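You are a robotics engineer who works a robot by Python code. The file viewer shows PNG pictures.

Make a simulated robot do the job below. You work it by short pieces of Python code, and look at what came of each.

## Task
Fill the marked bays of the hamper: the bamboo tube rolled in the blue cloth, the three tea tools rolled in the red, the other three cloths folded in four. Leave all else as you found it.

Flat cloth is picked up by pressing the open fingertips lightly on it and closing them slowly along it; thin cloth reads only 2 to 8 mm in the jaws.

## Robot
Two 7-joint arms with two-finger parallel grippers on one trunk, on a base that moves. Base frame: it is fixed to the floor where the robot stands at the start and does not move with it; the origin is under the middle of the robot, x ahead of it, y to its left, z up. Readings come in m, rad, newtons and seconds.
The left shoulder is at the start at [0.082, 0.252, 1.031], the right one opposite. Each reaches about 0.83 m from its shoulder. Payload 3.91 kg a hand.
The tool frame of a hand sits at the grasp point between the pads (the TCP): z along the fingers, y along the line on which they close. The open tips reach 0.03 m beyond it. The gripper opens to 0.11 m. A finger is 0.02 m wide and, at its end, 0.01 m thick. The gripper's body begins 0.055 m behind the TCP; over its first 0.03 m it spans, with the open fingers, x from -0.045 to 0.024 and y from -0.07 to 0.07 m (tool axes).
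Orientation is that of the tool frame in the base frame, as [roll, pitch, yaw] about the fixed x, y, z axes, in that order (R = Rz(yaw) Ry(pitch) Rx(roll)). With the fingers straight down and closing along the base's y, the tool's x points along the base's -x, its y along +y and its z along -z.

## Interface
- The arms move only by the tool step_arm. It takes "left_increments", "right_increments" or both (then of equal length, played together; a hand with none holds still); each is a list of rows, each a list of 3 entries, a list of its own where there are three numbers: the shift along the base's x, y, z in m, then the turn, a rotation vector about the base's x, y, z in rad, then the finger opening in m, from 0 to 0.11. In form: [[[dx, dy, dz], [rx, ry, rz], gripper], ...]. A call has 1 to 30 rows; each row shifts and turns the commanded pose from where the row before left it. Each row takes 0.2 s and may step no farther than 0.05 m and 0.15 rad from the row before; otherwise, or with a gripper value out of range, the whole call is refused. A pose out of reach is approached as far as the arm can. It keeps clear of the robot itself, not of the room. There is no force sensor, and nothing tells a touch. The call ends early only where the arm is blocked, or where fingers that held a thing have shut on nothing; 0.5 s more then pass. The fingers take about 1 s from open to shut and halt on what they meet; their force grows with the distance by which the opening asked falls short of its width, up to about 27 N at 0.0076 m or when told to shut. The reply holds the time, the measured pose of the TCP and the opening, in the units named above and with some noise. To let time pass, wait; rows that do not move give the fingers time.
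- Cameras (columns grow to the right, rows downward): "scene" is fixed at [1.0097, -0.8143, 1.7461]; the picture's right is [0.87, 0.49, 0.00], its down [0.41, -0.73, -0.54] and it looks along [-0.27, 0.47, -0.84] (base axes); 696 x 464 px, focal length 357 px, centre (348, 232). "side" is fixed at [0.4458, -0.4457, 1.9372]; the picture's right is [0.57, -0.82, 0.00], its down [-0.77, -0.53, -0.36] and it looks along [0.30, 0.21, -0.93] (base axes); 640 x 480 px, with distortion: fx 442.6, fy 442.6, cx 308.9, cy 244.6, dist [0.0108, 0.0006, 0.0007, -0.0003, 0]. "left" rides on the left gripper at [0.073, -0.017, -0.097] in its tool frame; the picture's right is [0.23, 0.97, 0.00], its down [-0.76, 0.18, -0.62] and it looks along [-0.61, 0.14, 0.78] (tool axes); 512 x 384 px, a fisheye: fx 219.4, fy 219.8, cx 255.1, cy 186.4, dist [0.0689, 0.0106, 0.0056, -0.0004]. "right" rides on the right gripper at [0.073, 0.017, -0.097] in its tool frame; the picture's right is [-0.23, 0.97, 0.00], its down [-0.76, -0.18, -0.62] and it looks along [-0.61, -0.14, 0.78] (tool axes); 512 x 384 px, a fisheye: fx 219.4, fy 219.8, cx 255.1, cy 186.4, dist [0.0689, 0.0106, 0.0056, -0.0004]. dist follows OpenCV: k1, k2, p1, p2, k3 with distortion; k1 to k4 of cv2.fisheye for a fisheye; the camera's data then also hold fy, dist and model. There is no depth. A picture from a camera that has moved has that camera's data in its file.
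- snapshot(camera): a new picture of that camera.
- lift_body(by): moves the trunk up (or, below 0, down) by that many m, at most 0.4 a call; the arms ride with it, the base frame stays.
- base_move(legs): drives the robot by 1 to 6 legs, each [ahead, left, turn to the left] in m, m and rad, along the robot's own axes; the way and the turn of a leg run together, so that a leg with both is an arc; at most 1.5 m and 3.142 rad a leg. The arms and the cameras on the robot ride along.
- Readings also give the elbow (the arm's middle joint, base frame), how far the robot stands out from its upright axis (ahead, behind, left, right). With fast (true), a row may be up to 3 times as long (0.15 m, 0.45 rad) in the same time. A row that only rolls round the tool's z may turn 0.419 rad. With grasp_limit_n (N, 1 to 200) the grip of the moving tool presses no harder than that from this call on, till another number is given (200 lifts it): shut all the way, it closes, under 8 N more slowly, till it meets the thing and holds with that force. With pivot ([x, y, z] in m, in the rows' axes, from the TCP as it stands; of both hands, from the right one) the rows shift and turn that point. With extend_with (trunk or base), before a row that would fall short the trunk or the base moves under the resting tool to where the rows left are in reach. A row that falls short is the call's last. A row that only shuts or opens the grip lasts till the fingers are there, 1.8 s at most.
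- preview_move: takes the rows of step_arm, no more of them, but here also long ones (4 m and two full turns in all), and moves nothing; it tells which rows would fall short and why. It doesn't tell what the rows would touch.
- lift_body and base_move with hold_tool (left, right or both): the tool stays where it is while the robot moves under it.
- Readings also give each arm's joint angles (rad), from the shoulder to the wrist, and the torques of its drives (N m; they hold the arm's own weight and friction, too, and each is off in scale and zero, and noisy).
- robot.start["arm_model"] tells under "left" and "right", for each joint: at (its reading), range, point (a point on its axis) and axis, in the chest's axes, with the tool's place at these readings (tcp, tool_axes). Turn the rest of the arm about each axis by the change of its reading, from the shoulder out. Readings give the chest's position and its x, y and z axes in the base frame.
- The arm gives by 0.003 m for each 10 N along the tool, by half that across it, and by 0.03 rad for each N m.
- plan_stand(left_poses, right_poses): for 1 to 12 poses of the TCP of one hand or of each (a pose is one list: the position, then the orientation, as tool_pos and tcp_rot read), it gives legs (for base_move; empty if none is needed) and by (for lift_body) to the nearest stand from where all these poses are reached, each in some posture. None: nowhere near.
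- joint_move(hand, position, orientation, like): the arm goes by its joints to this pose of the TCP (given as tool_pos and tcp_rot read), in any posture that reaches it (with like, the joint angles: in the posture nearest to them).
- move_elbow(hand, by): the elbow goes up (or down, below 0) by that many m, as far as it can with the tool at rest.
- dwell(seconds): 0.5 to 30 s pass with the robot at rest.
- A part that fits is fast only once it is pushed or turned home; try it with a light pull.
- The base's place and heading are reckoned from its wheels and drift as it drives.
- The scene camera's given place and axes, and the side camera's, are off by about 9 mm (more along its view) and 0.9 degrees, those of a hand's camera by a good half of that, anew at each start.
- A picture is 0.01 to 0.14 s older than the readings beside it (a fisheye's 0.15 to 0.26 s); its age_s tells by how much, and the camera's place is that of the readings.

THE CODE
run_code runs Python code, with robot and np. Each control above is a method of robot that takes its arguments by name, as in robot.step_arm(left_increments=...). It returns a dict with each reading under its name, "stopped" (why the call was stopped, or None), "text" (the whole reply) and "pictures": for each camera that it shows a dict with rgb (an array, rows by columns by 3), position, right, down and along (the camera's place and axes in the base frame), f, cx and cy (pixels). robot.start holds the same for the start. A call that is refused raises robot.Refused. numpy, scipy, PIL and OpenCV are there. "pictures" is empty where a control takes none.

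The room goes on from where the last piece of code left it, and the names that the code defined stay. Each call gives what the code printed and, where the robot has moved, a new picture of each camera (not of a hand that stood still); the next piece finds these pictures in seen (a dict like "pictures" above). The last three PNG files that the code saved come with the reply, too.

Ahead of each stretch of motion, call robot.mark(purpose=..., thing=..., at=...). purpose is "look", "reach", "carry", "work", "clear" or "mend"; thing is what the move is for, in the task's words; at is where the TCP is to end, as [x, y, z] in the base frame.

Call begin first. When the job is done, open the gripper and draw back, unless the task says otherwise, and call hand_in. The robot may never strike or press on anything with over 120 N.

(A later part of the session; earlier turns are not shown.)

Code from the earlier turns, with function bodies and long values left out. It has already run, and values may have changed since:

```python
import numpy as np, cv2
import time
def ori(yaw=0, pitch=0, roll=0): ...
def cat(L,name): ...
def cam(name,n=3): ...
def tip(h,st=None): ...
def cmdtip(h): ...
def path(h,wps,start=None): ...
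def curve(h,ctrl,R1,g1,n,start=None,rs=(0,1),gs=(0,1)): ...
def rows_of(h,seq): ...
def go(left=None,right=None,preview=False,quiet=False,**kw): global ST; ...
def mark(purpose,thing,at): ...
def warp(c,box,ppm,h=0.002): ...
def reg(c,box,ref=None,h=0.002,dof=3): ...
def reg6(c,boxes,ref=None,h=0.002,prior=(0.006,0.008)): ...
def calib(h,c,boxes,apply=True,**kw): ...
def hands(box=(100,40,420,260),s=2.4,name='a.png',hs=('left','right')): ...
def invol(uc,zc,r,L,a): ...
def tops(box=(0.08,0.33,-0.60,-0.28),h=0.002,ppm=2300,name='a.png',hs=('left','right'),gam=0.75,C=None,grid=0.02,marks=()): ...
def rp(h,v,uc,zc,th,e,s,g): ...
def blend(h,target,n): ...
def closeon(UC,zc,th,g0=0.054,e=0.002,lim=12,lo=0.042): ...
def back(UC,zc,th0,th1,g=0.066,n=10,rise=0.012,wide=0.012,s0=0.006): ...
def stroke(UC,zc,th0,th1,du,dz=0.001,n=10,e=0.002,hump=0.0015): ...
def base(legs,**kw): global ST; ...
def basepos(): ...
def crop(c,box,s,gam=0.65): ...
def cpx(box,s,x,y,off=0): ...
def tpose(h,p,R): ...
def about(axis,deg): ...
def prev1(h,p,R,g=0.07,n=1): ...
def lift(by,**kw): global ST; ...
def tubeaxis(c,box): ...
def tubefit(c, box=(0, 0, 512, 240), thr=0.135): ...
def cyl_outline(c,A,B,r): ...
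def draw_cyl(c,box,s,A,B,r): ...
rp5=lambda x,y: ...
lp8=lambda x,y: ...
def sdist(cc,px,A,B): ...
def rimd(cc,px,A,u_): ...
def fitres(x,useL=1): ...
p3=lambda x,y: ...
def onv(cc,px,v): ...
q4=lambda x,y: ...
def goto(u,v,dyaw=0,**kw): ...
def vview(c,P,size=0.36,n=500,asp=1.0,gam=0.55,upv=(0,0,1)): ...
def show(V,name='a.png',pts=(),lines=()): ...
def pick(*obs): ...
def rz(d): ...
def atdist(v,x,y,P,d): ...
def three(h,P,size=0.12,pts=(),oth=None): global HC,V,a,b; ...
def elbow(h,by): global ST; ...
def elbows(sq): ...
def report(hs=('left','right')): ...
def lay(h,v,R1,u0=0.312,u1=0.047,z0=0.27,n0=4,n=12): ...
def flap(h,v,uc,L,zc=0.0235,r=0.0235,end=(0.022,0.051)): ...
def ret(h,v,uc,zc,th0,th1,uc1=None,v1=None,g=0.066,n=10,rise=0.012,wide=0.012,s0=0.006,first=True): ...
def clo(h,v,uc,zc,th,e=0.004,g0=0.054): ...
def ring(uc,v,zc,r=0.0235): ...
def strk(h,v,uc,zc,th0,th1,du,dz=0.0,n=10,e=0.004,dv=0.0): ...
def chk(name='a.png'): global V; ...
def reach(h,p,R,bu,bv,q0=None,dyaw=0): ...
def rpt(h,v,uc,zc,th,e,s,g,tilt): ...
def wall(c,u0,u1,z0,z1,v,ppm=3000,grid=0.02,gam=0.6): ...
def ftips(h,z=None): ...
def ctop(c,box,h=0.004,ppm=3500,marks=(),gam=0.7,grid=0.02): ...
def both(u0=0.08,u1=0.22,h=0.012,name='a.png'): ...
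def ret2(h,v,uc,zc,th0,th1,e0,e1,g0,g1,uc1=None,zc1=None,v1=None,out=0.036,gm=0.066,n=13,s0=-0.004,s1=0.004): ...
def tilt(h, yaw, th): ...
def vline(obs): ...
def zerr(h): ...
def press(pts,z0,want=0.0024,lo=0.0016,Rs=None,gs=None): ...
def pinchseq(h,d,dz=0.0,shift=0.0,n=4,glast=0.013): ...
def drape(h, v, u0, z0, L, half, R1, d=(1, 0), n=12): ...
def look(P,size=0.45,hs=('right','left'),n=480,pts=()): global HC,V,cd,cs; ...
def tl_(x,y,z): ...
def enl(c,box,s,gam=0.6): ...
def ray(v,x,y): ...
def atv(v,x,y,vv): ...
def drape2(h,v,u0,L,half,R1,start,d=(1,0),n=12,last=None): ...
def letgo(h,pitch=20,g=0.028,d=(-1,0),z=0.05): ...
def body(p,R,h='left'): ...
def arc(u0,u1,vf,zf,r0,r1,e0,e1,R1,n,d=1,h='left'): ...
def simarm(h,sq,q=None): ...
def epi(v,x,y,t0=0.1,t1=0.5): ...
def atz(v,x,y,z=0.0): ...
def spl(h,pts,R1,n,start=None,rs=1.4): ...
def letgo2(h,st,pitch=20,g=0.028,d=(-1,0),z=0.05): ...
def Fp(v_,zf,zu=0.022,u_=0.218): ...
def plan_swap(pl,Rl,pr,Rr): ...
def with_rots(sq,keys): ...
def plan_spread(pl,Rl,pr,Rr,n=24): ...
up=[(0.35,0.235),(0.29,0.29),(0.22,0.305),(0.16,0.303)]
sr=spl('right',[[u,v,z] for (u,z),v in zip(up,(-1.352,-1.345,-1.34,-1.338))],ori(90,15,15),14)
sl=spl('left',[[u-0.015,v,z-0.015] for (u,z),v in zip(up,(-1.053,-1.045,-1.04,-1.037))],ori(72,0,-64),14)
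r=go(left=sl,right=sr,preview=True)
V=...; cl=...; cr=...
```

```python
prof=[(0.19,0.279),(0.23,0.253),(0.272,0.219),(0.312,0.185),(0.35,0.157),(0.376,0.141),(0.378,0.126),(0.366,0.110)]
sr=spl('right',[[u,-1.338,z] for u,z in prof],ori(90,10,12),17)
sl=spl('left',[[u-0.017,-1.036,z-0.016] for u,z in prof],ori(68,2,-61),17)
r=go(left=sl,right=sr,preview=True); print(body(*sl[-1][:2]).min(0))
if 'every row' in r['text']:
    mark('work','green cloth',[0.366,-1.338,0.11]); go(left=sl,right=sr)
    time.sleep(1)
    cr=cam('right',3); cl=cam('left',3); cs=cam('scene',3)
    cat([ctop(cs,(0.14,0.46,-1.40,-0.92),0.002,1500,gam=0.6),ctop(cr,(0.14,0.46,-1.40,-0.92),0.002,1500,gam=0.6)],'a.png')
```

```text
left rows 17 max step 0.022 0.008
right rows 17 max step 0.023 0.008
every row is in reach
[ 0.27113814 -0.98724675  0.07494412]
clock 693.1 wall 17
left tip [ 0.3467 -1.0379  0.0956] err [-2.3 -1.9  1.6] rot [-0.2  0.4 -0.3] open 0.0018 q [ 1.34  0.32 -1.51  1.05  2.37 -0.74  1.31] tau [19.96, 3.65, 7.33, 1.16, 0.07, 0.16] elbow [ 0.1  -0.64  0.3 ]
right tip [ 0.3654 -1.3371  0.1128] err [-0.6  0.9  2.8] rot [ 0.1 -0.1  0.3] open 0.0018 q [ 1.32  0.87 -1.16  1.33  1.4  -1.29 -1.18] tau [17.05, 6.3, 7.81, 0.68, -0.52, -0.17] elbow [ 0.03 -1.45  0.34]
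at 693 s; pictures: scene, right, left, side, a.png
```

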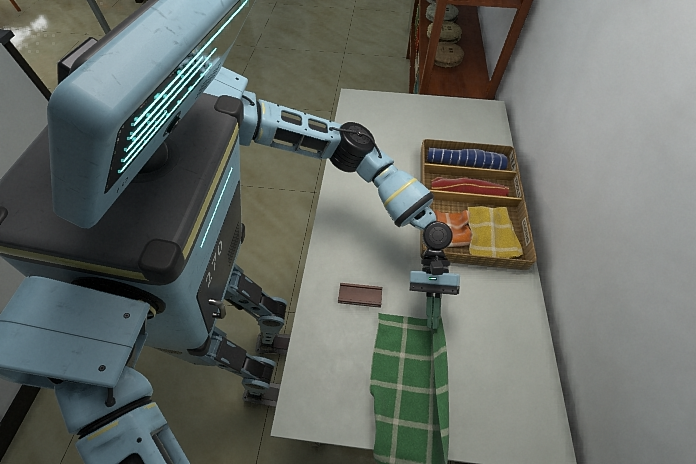

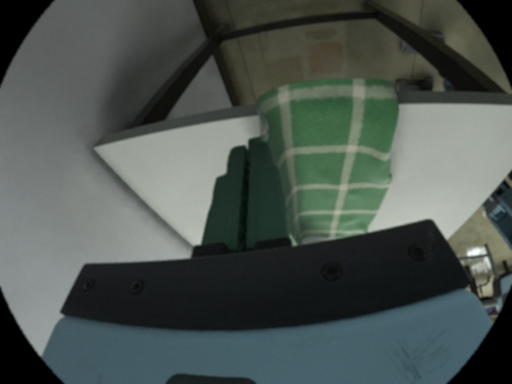

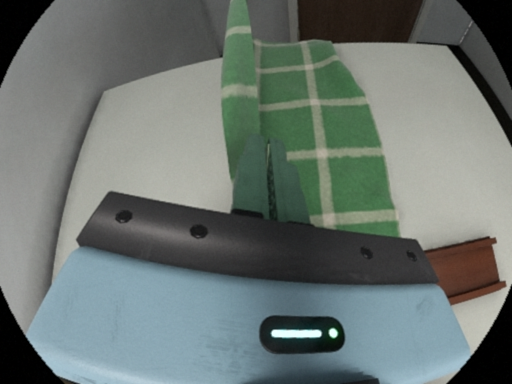

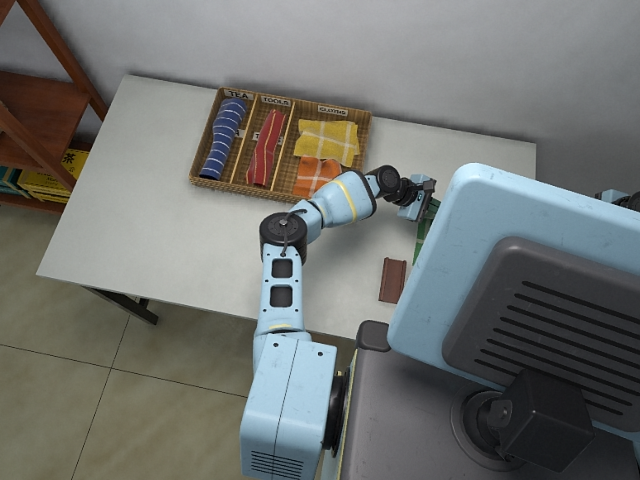

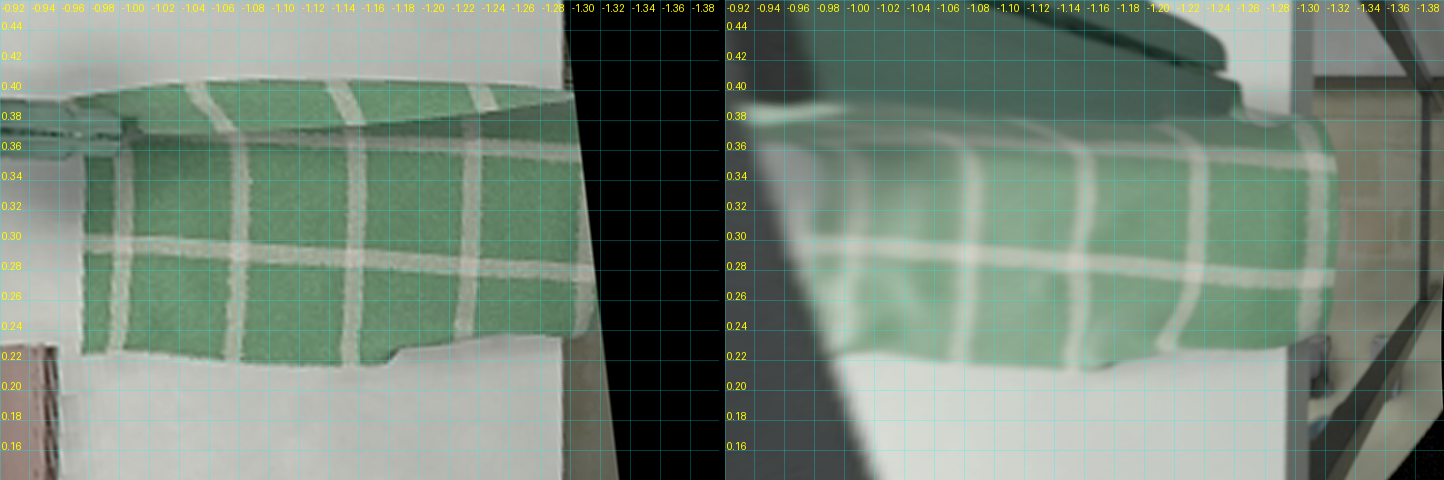

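```python
Rl=rz(-28)@ori(0,0,-38)
sr=spl('right',[[0.325,-1.326,0.103],[0.278,-1.317,0.080],[0.246,-1.313,0.048],[0.228,-1.312,0.016]],ori(90,20,10),14,rs=1.1)
sl=spl('left',[[0.318,-1.022,0.092],[0.28,-1.011,0.074],[0.253,-1.006,0.047],[0.238,-1.004,0.02]],Rl,14,rs=1.08)
for h,s in(('left',sl),('right',sr)):
    q,e,lo,el=simarm(h,s); print(h,q.round(2),round(e,4),round(lo,2),el.round(2),min(body(p,R,h)[:,2].min() for p,R,_ in s).round(3))
print([round(float(np.linalg.norm(a[0]-b[0])),3) for a,b in zip(sl,sr)])
r=go(left=sl,right=sr,preview=True)
if 'every row' in r['text']:
    mark('work','green cloth',[0.228,-1.312,0.016]); go(left=sl,right=sr)
    time.sleep(1)
    cr=cam('right',3); cl=cam('left',3); cs=cam('scene',3)
    cat([ctop(cs,(0.14,0.42,-1.38,-0.92),0.004,1500,gam=0.6),ctop(cr,(0.14,0.42,-1.38,-1.12),0.004,1500,gam=0.6),ctop(cl,(0.14,0.42,-1.18,-0.92),0.004,1500,gam=0.6)],'a.png')
```

```text
left [ 1.36  0.31 -1.62  1.2   1.92 -1.04  0.18] 0.0001 0.3 [ 0.11 -0.64  0.3 ] 0.044
right [ 0.96  1.16 -1.27  1.92  0.93 -0.89 -0.67] 0.0002 0.33 [-0.08 -1.51  0.33] 0.067
[0.303, 0.304, 0.304, 0.305, 0.305, 0.306, 0.306, 0.307, 0.307, 0.307, 0.307, 0.308, 0.308, 0.308]
left rows 14 max step 0.012 0.124
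right rows 14 max step 0.016 0.014
every row is in reach
clock 696.5 wall 13
left tip [ 0.2358 -1.004   0.0218] err [-2.2  0.   1.8] rot [-0.1 -0.1  0. ] open 0.0018 q [ 1.34  0.32 -1.6   1.22  1.9  -1.04  0.19] tau [19.52, 0.95, 7.89, 2.53, 0.31, 0.05] elbow [ 0.1  -0.64  0.3 ]
right tip [ 0.2269 -1.3133  0.018 ] err [-1.1 -1.3  2. ] rot [-0.3  0.3  0. ] open 0.0018 q [ 0.98  1.16 -1.29  1.93  0.94 -0.89 -0.67] tau [10.56, 7.16, 7.1, 2.99, -0.24, 0.12] elbow [-0.08 -1.51  0.33]
at 697 s; pictures: scene, right, left, side, a.png
```

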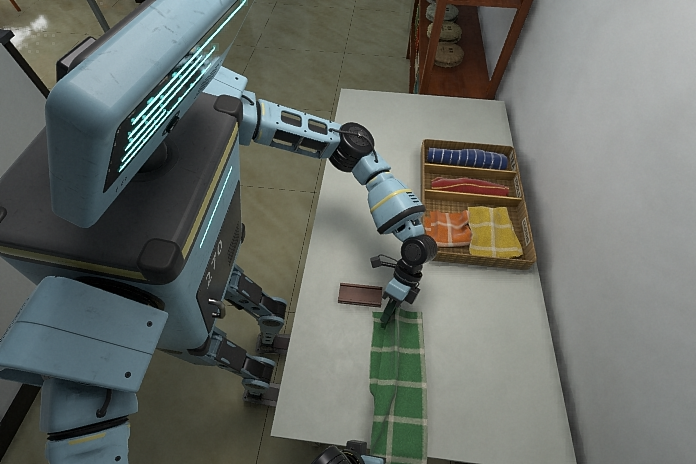

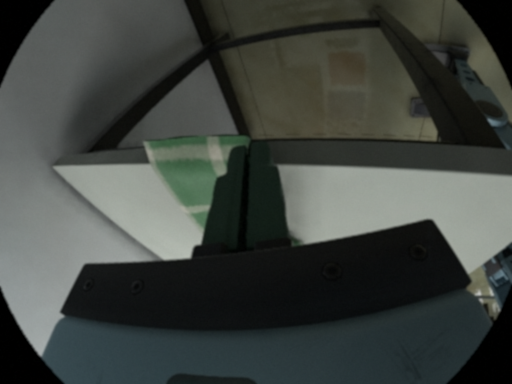

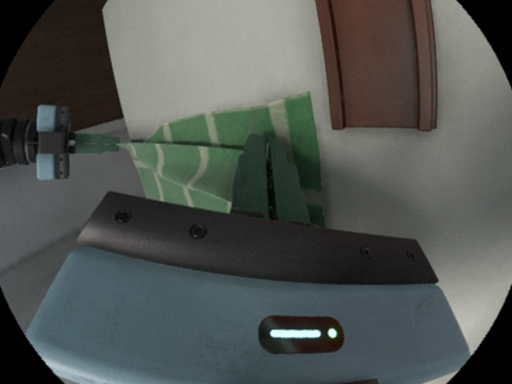

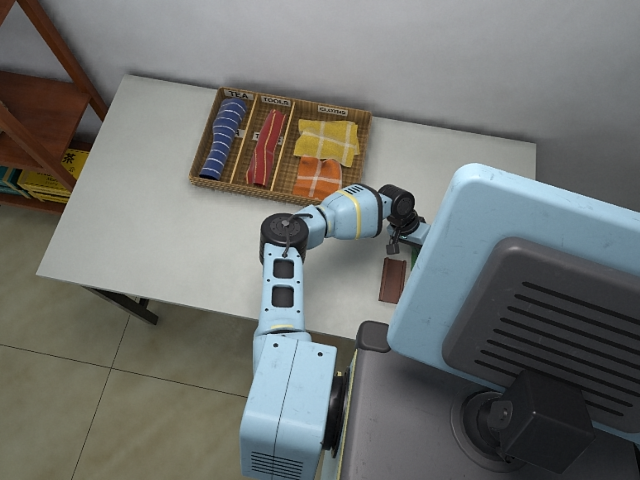

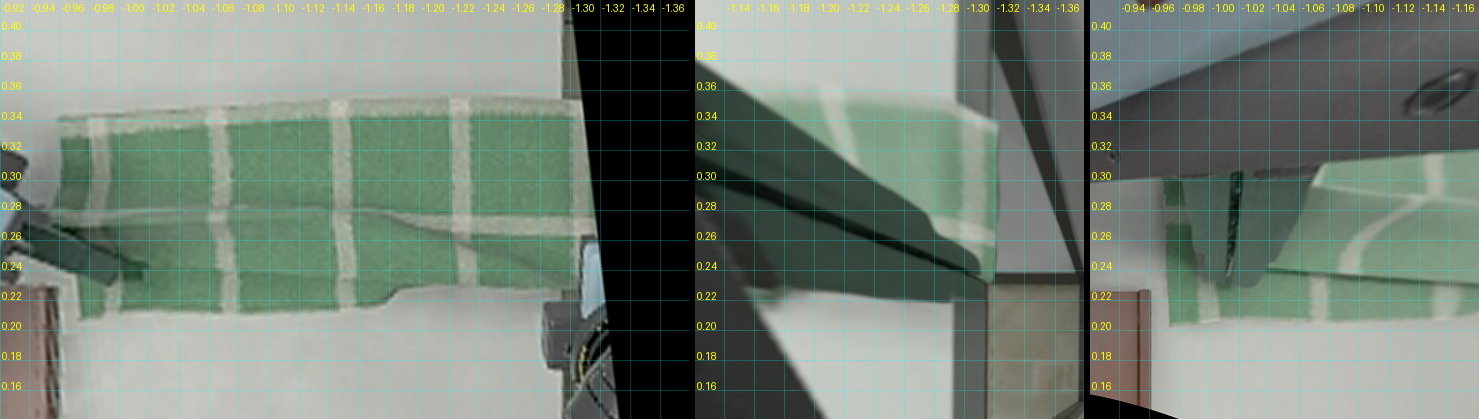

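```python
sr=path('right',[([0.222,-1.312,0.008],None,0.0,2)]); sr+=letgo2('right',sr[-1])
Rl=cmdtip('left')[1]; zl=Rl[:,2]; yl=Rl[:,1]; print(zl.round(2),yl.round(2))
p0=np.array([0.226,-0.999,0.014]); p1=p0-yl*0.006+[0,0,0.003]
sl=path('left',[(p0,None,0.0,2),(p1,None,0.022,3),(p1-zl*0.022+[0,0,0.004],None,0.022,1),(p1-zl*0.055+[0,0,0.01],None,0.022,1)])
r=go(left=sl,right=sr,preview=True)
if 'every row' in r['text']:
    mark('clear','green cloth',sr[-1][0]); go(left=sl,right=sr)
    time.sleep(1)
    cr=cam('right',3); cl=cam('left',3); cs=cam('scene',3)
    cat([ctop(cs,(0.14,0.42,-1.38,-0.92),0.004,1500,gam=0.6),ctop(cr,(0.14,0.42,-1.38,-1.12),0.004,1500,gam=0.6),ctop(cl,(0.14,0.42,-1.18,-0.92),0.004,1500,gam=0.6)],'a.png')
```

```text
[-0.29 -0.54 -0.79] [ 0.37  0.7  -0.62]
left rows 7 max step 0.038 0.000
right rows 7 max step 0.032 0.000
every row is in reach
clock 698.7 wall 6
left tip [ 0.2387 -0.9738  0.0756] err [-1.  -0.6  1.5] rot [-0.1 -0.1  0.3] open 0.0216 q [ 1.43  0.44 -1.58  1.38  1.93 -1.09  0.26] tau [19.47, 0.57, 9.28, 2.1, 0.46, -0.01] elbow [ 0.1  -0.6   0.33]
right tip [ 0.1803 -1.3211  0.0617] err [-1.4 -0.9  2.6] rot [-0.3  0.3  0. ] open 0.0275 q [ 0.96  1.34 -1.25  2.15  0.94 -0.92 -0.6 ] tau [8.9, 7.43, 7.11, 2.64, -0.02, 0.27] elbow [-0.11 -1.54  0.37]
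at 699 s; pictures: scene, right, left, side, a.png
```

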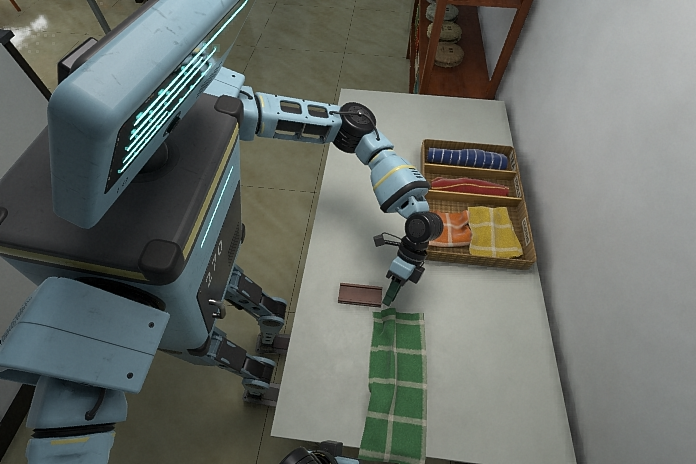

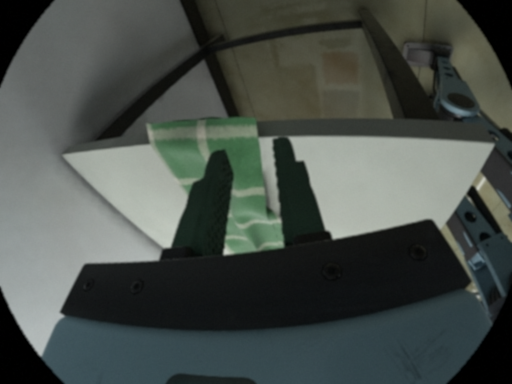

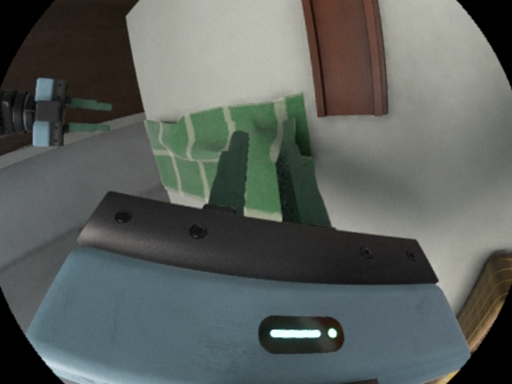

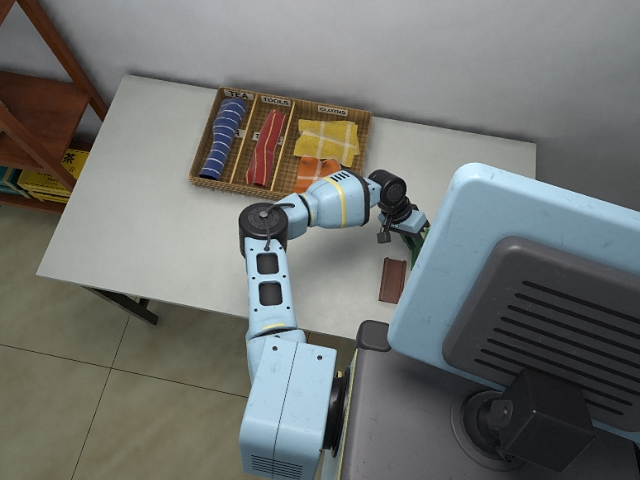

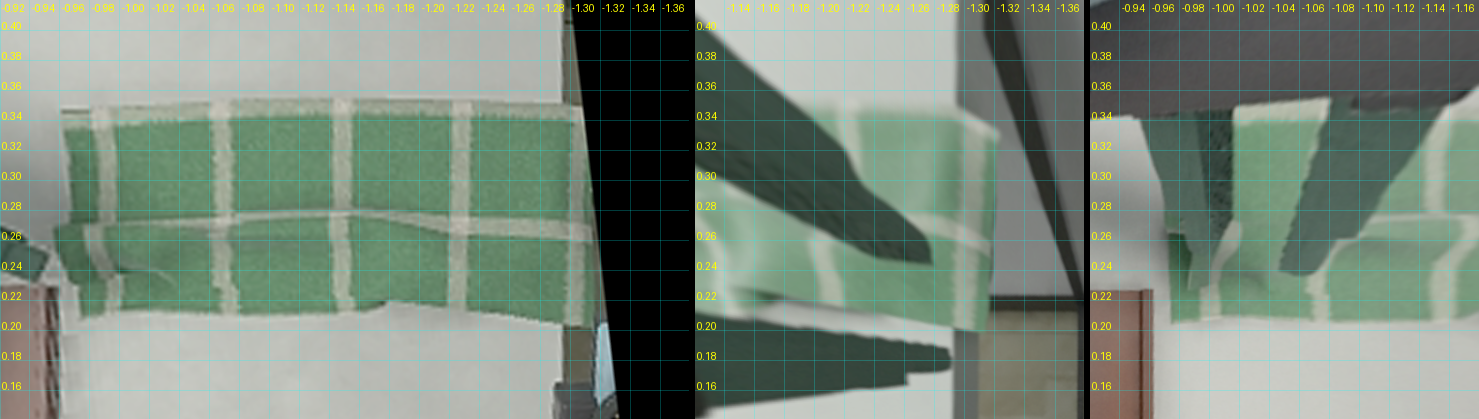

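```python
Rg=rz(-28)@ori(0,0,87); print(Rg.round(2))
pre=np.array([0.262,-1.345,-0.005])
sr=curve('right',[[0.18,-1.37,0.12],pre+[-0.01,-0.02,0.2]],Rg,0.05,16,rs=(0.1,1))
sl=curve('left',[[0.25,-0.92,0.22],[0.22,-0.83,0.39]],ori(-90,10,-35),0.035,16)
for h,s in(('left',sl),('right',sr)):
    q,e,lo,el=simarm(h,s); print(h,q.round(2),round(e,4),round(lo,2),el.round(2),min(body(p,R,h)[:,2].min() for p,R,_ in s).round(3))
r=go(left=sl,right=sr,preview=True)
print(reach('right',pre,Rg,*basepos()[:2],q0=q))
# or straight down with the trunk high
sr2=curve('right',[[0.18,-1.39,0.09],pre+[-0.025,-0.05,0.02],pre],Rg,0.05,16,rs=(0.05,0.9))
q,e,lo,el=simarm('right',sr2); print(q.round(2),round(e,4),round(lo,2),el.round(2))
r=go(right=sr2,preview=True)
```

```text
[[-0.88  0.02  0.47]
 [ 0.47  0.05  0.88]
 [ 0.    1.   -0.05]]
left [ 1.87  1.03 -1.25  2.04  1.92 -1.28 -0.45] 0.0 0.33 [ 0.01 -0.44  0.46] 0.113
right [ 0.3   1.16 -0.35  1.46  2.85 -1.06 -0.3 ] 0.0001 0.3 [-0.15 -1.52  0.3 ] 0.115
left rows 16 max step 0.029 0.078
right rows 16 max step 0.013 0.166
every row is in reach
(array([ 0.28080639,  1.1822819 , -0.04845721,  1.74835755,  2.85130212,
       -0.91226421, -0.32165319]), np.float64(8.530773873217156e-07), array([-0.13887678, -1.54616111,  0.10130997]))
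[ 0.66  0.71 -0.8   0.6   2.84 -1.41 -0.7 ] 0.0002 0.21 [-0.06 -1.42  0.21]
right rows 16 max step 0.016 0.176
every row is in reach
at 699 s; pictures: scene, side
```

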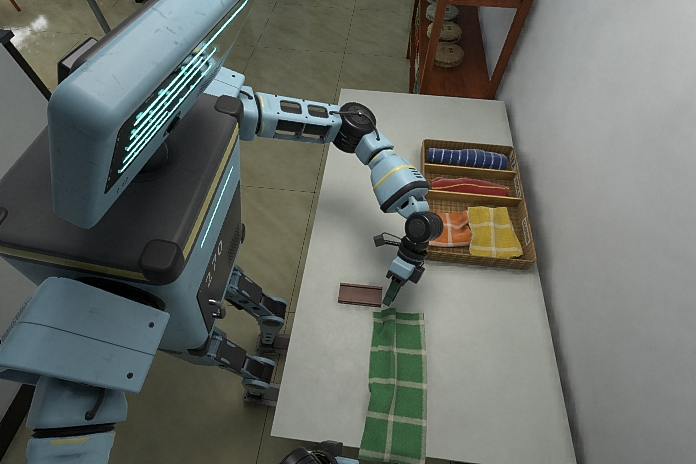

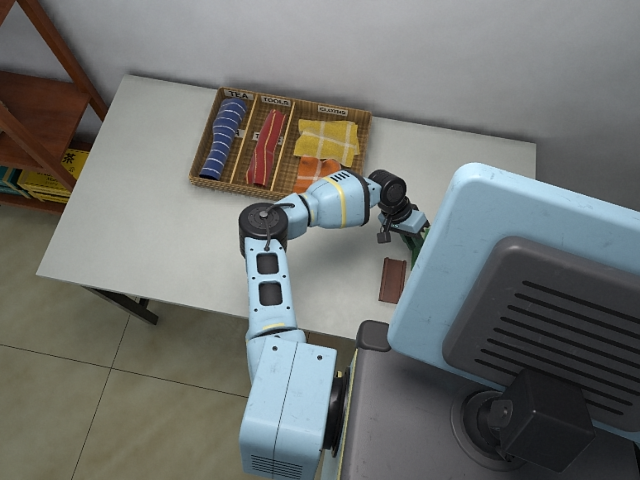

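```python
Rg=rz(-28)@ori(0,0,85)
pre=np.array([0.262,-1.348,-0.004])
sr=curve('right',[[0.18,-1.39,0.09],pre+[-0.025,-0.05,0.02],pre],Rg,0.05,19,rs=(0.03,0.95))
sl=curve('left',[[0.25,-0.92,0.17],[0.215,-0.83,0.20]],ori(-90,10,-35),0.035,12)
print(min(min(np.where(b[:,2]<0.01,-1.295-b[:,1],9)) for b in [body(p,R,'right') for p,R,_ in sr]))
for h,s in(('left',sl),('right',sr)):
    q,e,lo,el=simarm(h,s); print(h,q.round(2),round(e,4),round(lo,2),el.round(2))
r=go(left=sl,right=sr,preview=True)
if 'every row' in r['text']:
    mark('reach','green cloth',[0.283,-1.303,0.0]); go(left=sl,right=sr)
    cr=cam('right',4); cs=cam('scene',3); cl=cam('left',2)
    V=[vview(cr,[0.275,-1.305,0.0],0.20,800,asp=0.7,gam=0.45),vview(cs,[0.275,-1.29,0.0],0.20,560,gam=0.5,upv=(0,1,0))]
    show(V,'a.png',lines=[[[0.1,-1.295,0],[0.25,-1.295,0],[0.45,-1.295,0]],[[0.1,-1.295,-0.025],[0.25,-1.295,-0.025],[0.45,-1.295,-0.025]]])
```

```text
0.10743629231157681
left [ 1.57  1.09 -1.5   2.13  1.59 -0.9  -0.54] 0.0 0.33 [-0.01 -0.43  0.4 ]
right [ 0.65  0.75 -0.81  0.66  2.83 -1.36 -0.68] 0.0 0.21 [-0.06 -1.43  0.21]
left rows 19 max step 0.022 0.104
right rows 19 max step 0.013 0.136
every row is in reach
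clock 703.0 wall 4
left tip [ 0.2137 -0.8306  0.2021] err [-1.3 -0.6  2.1] rot [-0.2  0.1 -0.1] open 0.0343 q [ 1.58  1.09 -1.51  2.13  1.6  -0.9  -0.54] tau [12.79, 2.95, 8.53, 0.94, 0.07, 0.5] elbow [-0.01 -0.43  0.4 ]
right tip [ 2.6100e-01 -1.3491e+00 -1.2000e-03] err [-1.  -1.1  2.8] rot [0.2 0.  0.3] open 0.0506 q [ 0.57  0.68 -0.47  0.67  2.53 -1.4  -0.58] tau [11.12, 10.14, 3.82, 3.66, 0.87, -0.57] elbow [-0.07 -1.42  0.2 ]
at 703 s; pictures: scene, right, left, side, a.png
```

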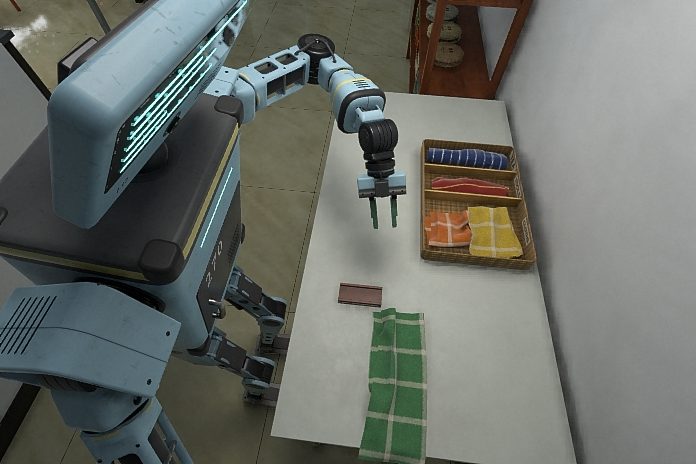

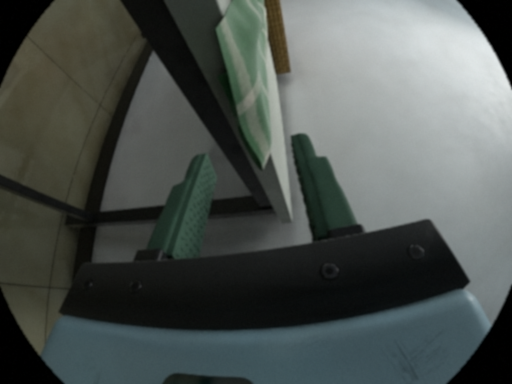

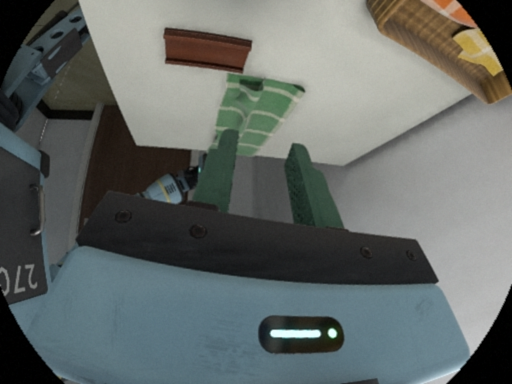

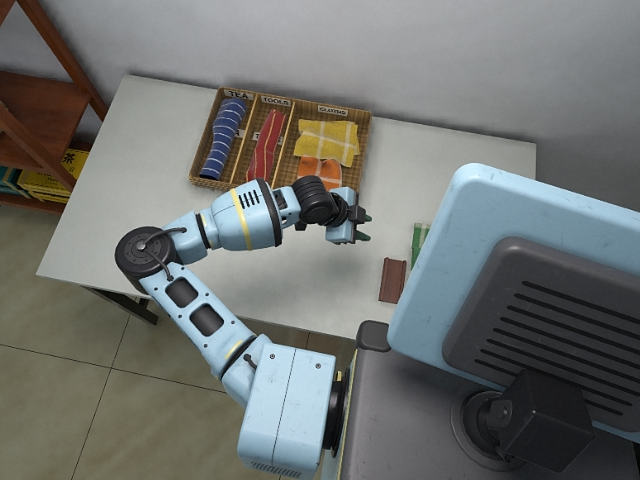

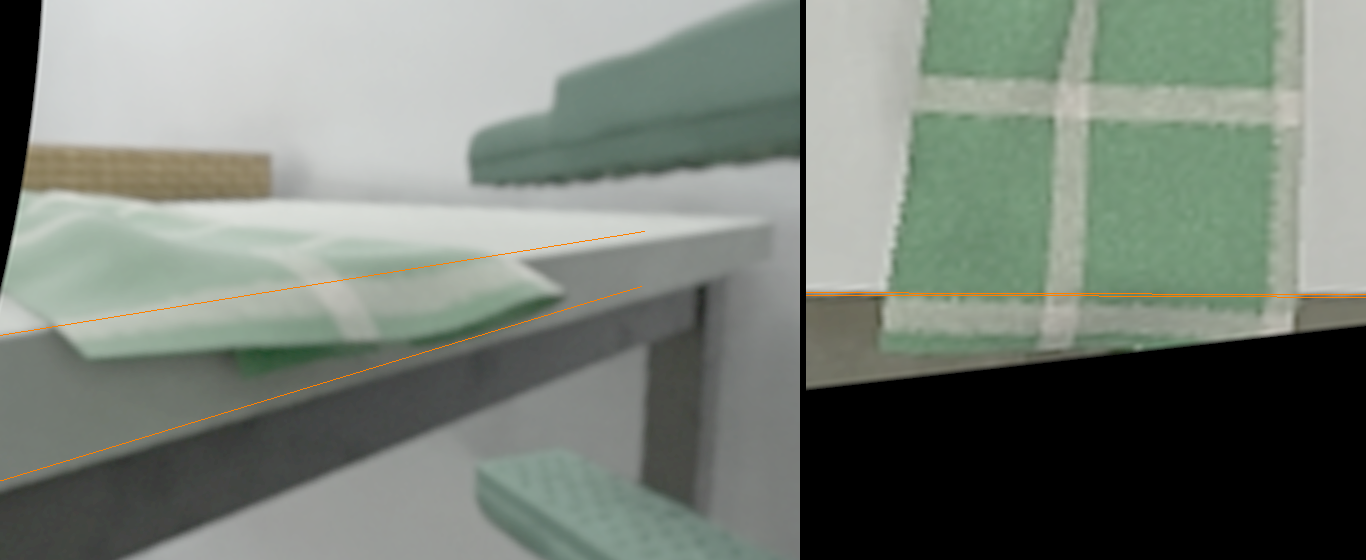

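```python
for nm,(x,y) in dict(E=(85,357),hemtop=(236,352),hembot=(245,378),S3=(368,340),low=(368,352),mid=(430,335),mid2=(470,322),fold=(562,296)).items():
    print(nm,[atv(V[0],x,y,vv).round(4) for vv in(-1.31,-1.315,-1.32)])
for x,y in[(883,351),(1055,350),(1140,350)]: print(atz(V[1],x,y,-0.004).round(4))
V=[vview(cr,[0.265,-1.312,-0.006],0.09,1000,asp=0.5,gam=0.4)]; show(V,'a.png')
```

```text
E [array([ 0.1933, -1.31  , -0.0024]), array([ 1.910e-01, -1.315e+00, -1.100e-03]), array([ 1.888e-01, -1.320e+00,  3.000e-04])]
hemtop [array([ 0.2221, -1.31  , -0.0073]), array([ 0.2186, -1.315 , -0.0057]), array([ 0.215 , -1.32  , -0.0042])]
hembot [array([ 0.2239, -1.31  , -0.0129]), array([ 0.2203, -1.315 , -0.0111]), array([ 0.2167, -1.32  , -0.0092])]
S3 [array([ 0.2584, -1.31  , -0.0116]), array([ 0.2532, -1.315 , -0.0099]), array([ 0.2481, -1.32  , -0.0081])]
low [array([ 0.2584, -1.31  , -0.0145]), array([ 0.2532, -1.315 , -0.0126]), array([ 0.248 , -1.32  , -0.0107])]
mid [array([ 0.2811, -1.31  , -0.0145]), array([ 0.2749, -1.315 , -0.0126]), array([ 0.2687, -1.32  , -0.0107])]
mid2 [array([ 0.2984, -1.31  , -0.014 ]), array([ 0.2914, -1.315 , -0.0121]), array([ 0.2845, -1.32  , -0.0102])]
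fold [array([ 0.3494, -1.31  , -0.0137]), array([ 0.3401, -1.315 , -0.0118]), array([ 0.3308, -1.32  , -0.01  ])]
[ 0.2031 -1.3156 -0.004 ]
[ 0.2644 -1.3151 -0.004 ]
[ 0.2951 -1.3151 -0.004 ]
at 703 s; pictures: a.png
```

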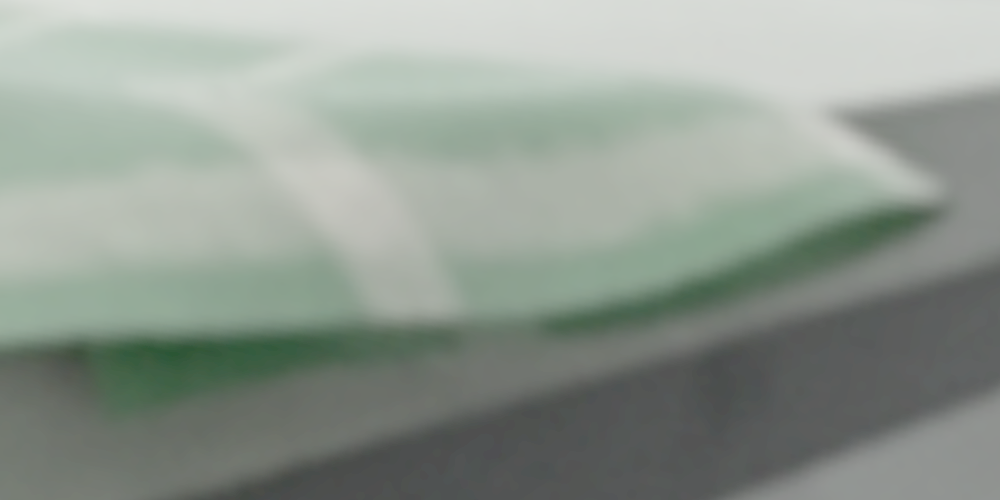

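```python
pg=np.array([0.281,-1.3015,-0.002])
sq=path('right',[([0.272,-1.322,-0.005],None,0.05,1),(pg+[0,0,-0.002],None,0.05,2),(pg+[0,0,0.001],None,0.024,2),(None,None,0.0,1)])
r=go(right=sq,preview=True)
if 'every row' in r['text']:
    go(right=sq)
    cr=cam('right',4); cs=cam('scene',3)
    V=[vview(cr,[0.275,-1.305,0.0],0.16,800,asp=0.7,gam=0.45),vview(cs,[0.275,-1.29,0.0],0.20,560,gam=0.5,upv=(0,1,0))]; show(V,'a.png')
```

```text
right rows 6 max step 0.028 0.000
every row is in reach
clock 704.6 wall 2
right tip [ 0.2799 -1.3021  0.0016] err [-1.1 -0.6  2.6] rot [ 0.1 -0.2  0.3] open 0.0022 q [ 0.53  0.61 -0.37  0.81  2.4  -1.29 -0.49] tau [10.44, 9.57, 4.25, 4.9, 0.77, -0.39] elbow [-0.08 -1.4   0.18]
at 705 s; pictures: scene, right, side, a.png
```

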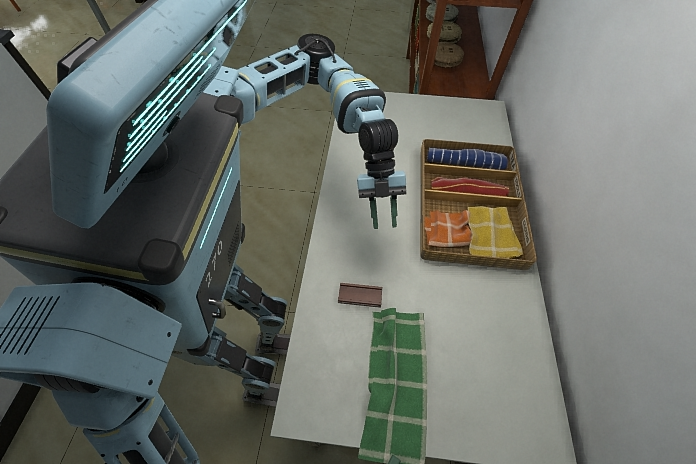

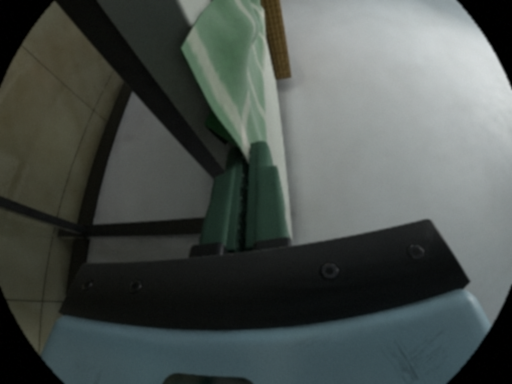

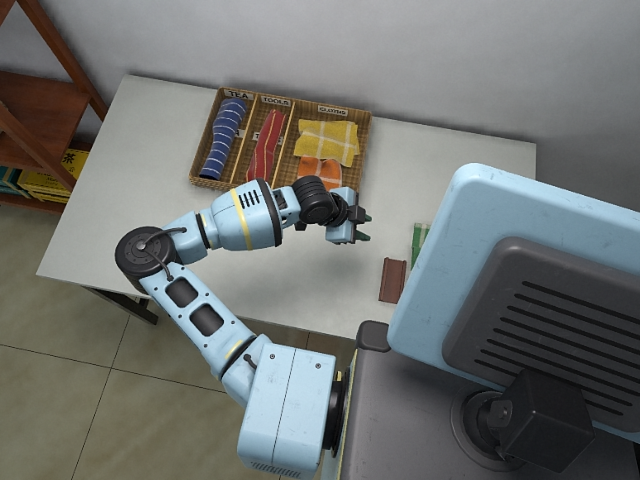

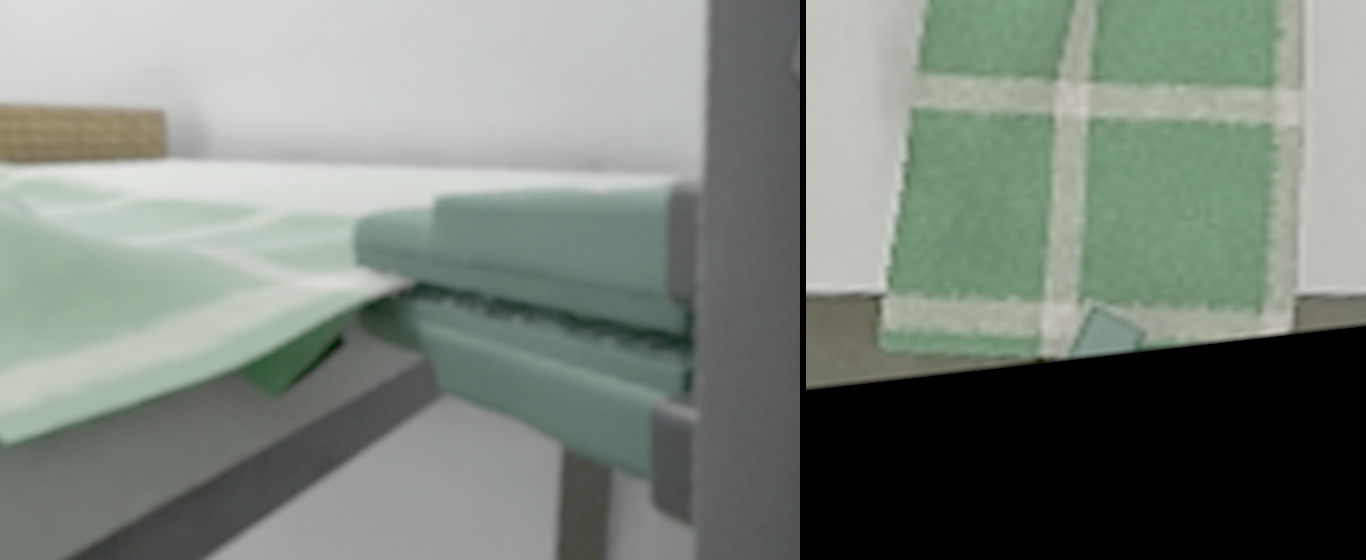

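```python
sq=curve('right',[[0.281,-1.305,0.08],[0.28,-1.25,0.28],[0.27,-1.20,0.42]],ori(0,30,12),0.0,17,rs=(0.08,0.95))
print(simarm('right',sq))
r=go(right=sq,preview=True)
if 'every row' in r['text']:
    mark('carry','green cloth',[0.27,-1.20,0.42]); go(right=sq)
    time.sleep(2.4)
    cr=cam('right',3); cs=cam('scene',3); cl=cam('left',3)
    V=[vview(cl,[0.28,-1.19,0.22],0.3,480,asp=1.4,gam=0.45),vview(cr,[0.28,-1.19,0.25],0.3,480,asp=1.4,gam=0.45,upv=(1,0,0)),vview(cs,[0.28,-1.19,0.25],0.3,480,asp=1.4,gam=0.45)]; show(V,'a.png')
```

```text
(array([ 1.64310325,  0.8273835 , -0.82296584,  2.07491048,  1.35840786,
       -1.79043944,  1.14522005]), np.float64(0.00012250149922648118), np.float64(0.1833149265415549), array([ 0.05227072, -1.44859802,  0.42231906]))
right rows 17 max step 0.037 0.087
every row is in reach
clock 708.7 wall 12
right tip [ 0.2691 -1.2006  0.4226] err [-0.9 -0.6  2.6] rot [0.1 0.  0.3] open 0.0022 q [ 1.66  0.83 -0.83  2.07  1.37 -1.78  1.14] tau [13.71, 1.16, 7.16, -0.38, -0.28, 0.44] elbow [ 0.05 -1.45  0.43]
at 711 s; pictures: scene, right, side, a.png
```

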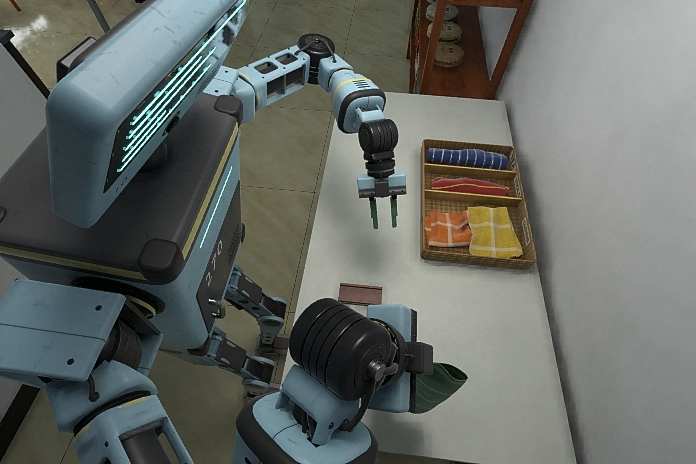

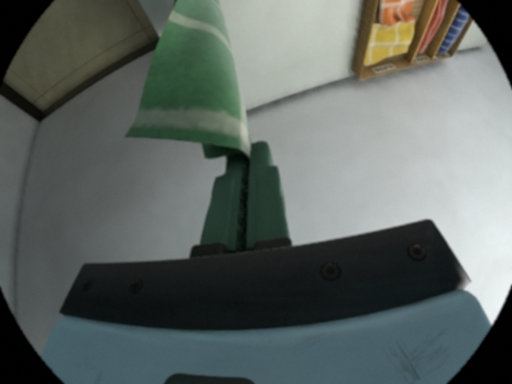

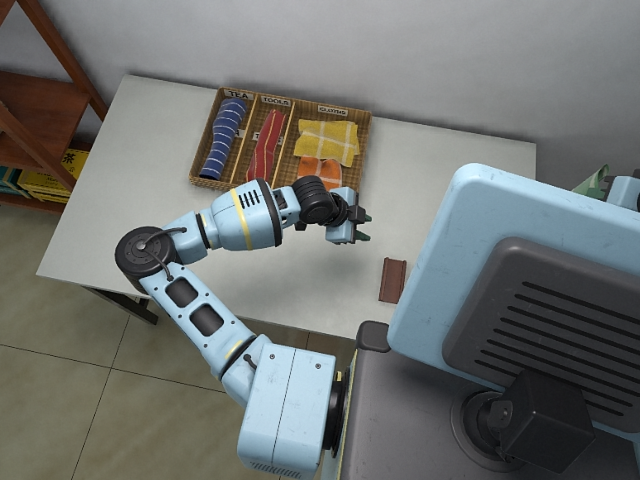

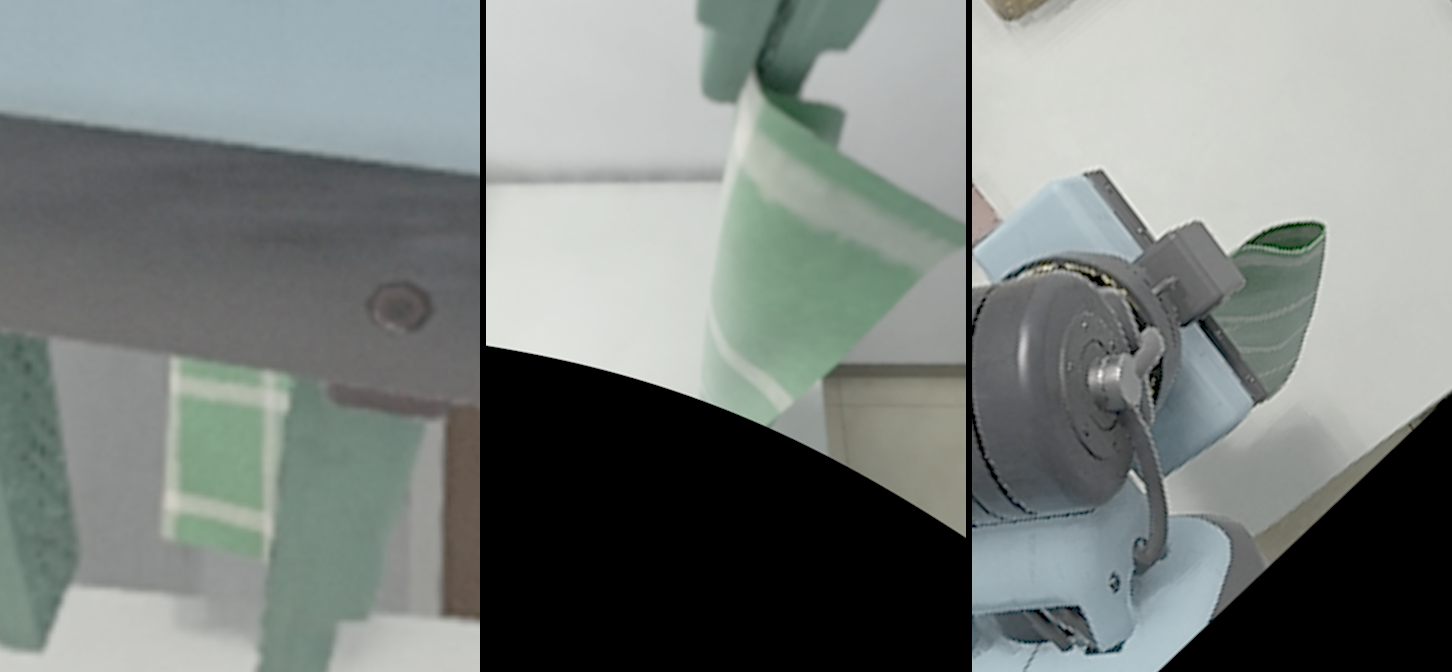

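```python
mark('carry','green cloth',[0.31,-0.745,0.42])
goto(-0.168,-0.535)
report(); time.sleep(2.4)
cr=cam('right',3); cs=cam('scene',3); cl=cam('left',3); cd=cam('side',3)
for h,c in(('left',cl),('right',cr)):
    try: calib(h,c,[(0.33,0.66,-0.80,-0.32)],apply=False)
    except Exception as e: print(h,e)
P=tip('right')[0]-[0,0,0.2]
V=[vview(cl,P,0.3,480,asp=1.4,gam=0.45),vview(cs,P,0.3,480,asp=1.4,gam=0.45),vview(cd,P,0.3,480,asp=1.4,gam=0.45)]; show(V,'a.png')
```

```text
base  None clock 715.5 [-0.174 -0.556 -0.003]
left tip [ 0.251  -0.3991  0.2016] err [0. 0. 0.] rot [0. 0. 0.] open 0.0343 q [ 1.58  1.09 -1.51  2.12  1.6  -0.9  -0.54] tau [13.75, 2.69, 9.17, 1.15, 0.09, 0.5] elbow [ 0.02 -0.    0.4 ]
right tip [ 0.3059 -0.7691  0.4227] err [0. 0. 0.] rot [0. 0. 0.] open 0.0022 q [ 1.65  0.83 -0.83  2.07  1.37 -1.78  1.14] tau [14.24, 0.75, 6.96, -0.57, -0.34, 0.3] elbow [ 0.09 -1.02  0.43]
left reg [ 0.0065  0.0148 -0.0038 -0.0255  0.0194  0.0035] rms 1.29 36062 -> OFF [ 0.0027  0.0124 -0.0023]
right reg [ 0.0174  0.0254 -0.015  -0.0266  0.0018  0.0168] rms 1.20 28331 -> OFF [ 0.0193  0.0271 -0.0109]
at 717 s; pictures: scene, right, left, side, a.png
```

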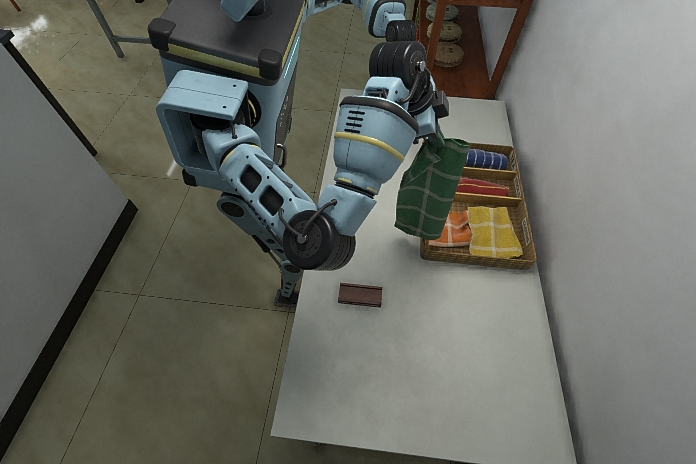

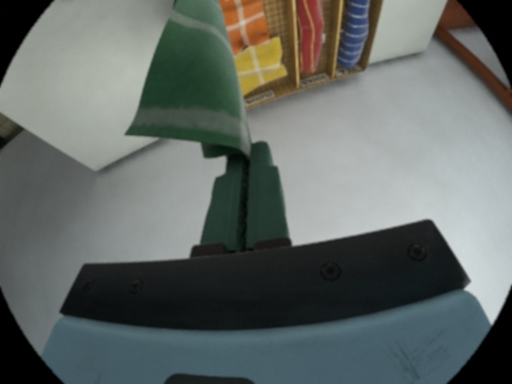

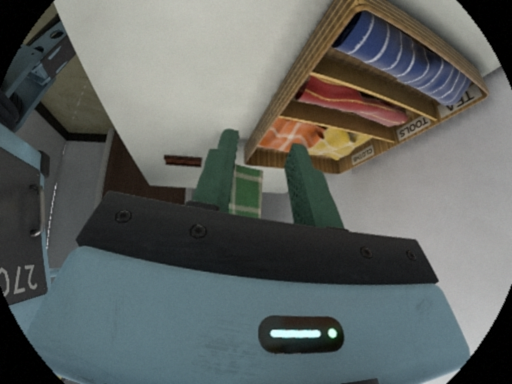

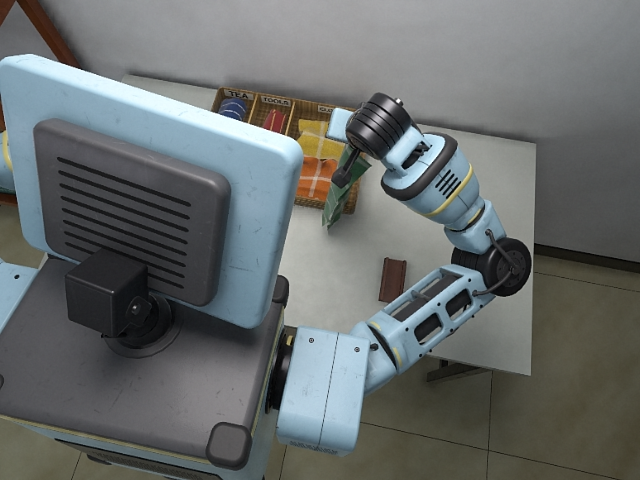

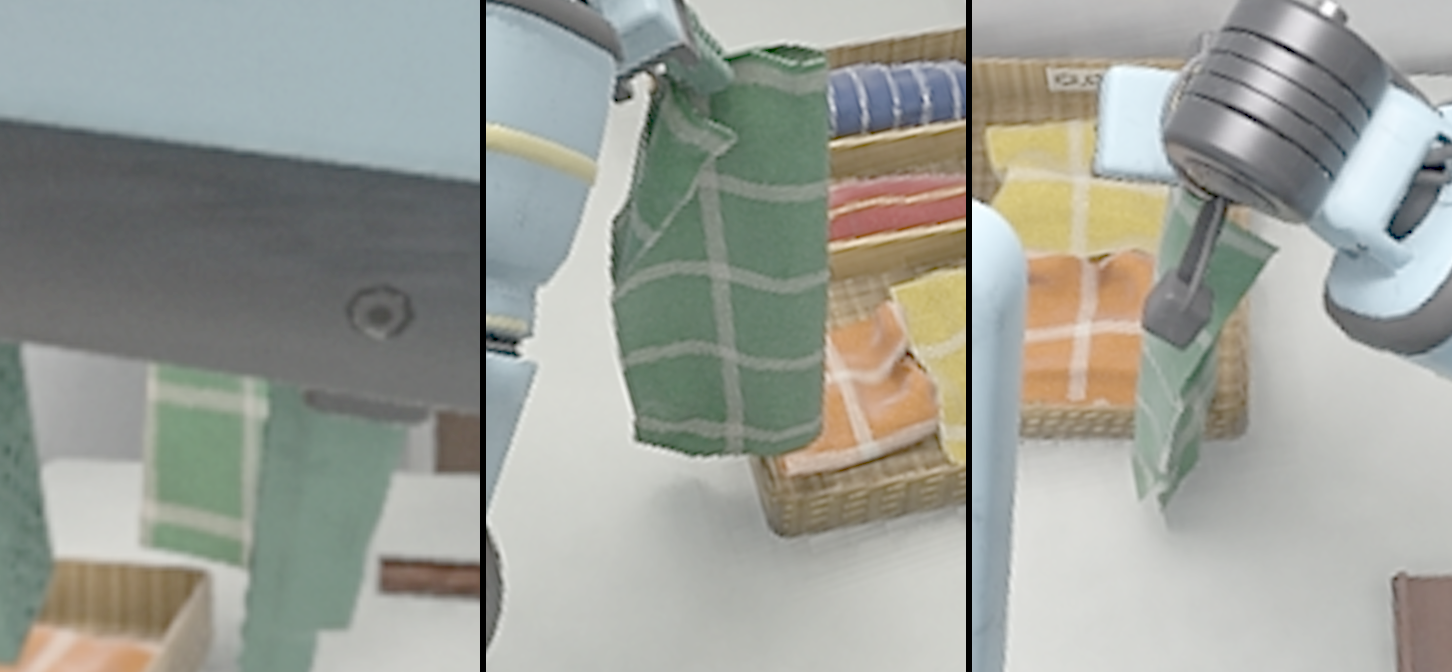

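```python
for h,c in(('left',cl),('right',cr)):
    for bx in ([(0.10,0.24,-0.97,-0.89)],):
        try: calib(h,c,bx,apply=False)
        except Exception as e: print(h,e)
box=(0.30,0.70,-0.82,-0.28)
cat([ctop(cs,box,0.052,900,gam=0.7),ctop(cr,box,0.052,900,gam=0.7),ctop(cl,box,0.052,900,gam=0.7)],'a.png')
pt=tip('right')[0]
V=[vview(cs,pt-[0,0,0.17],0.26,560,asp=1.3,gam=0.45),vview(cd,pt-[0,0,0.17],0.26,440,asp=1.6,gam=0.45),vview(cl,pt-[0,0,0.27],0.26,440,asp=1.3,gam=0.45)]; show(V,'b.png')
```

```text
left reg [-0.0038 -0.0051  0.0135  0.0092 -0.0068  0.0055] rms 1.18 2188 -> OFF [-0.0056 -0.0053  0.0116]
right need at least one array to concatenate
at 717 s; pictures: a.png, b.png
```

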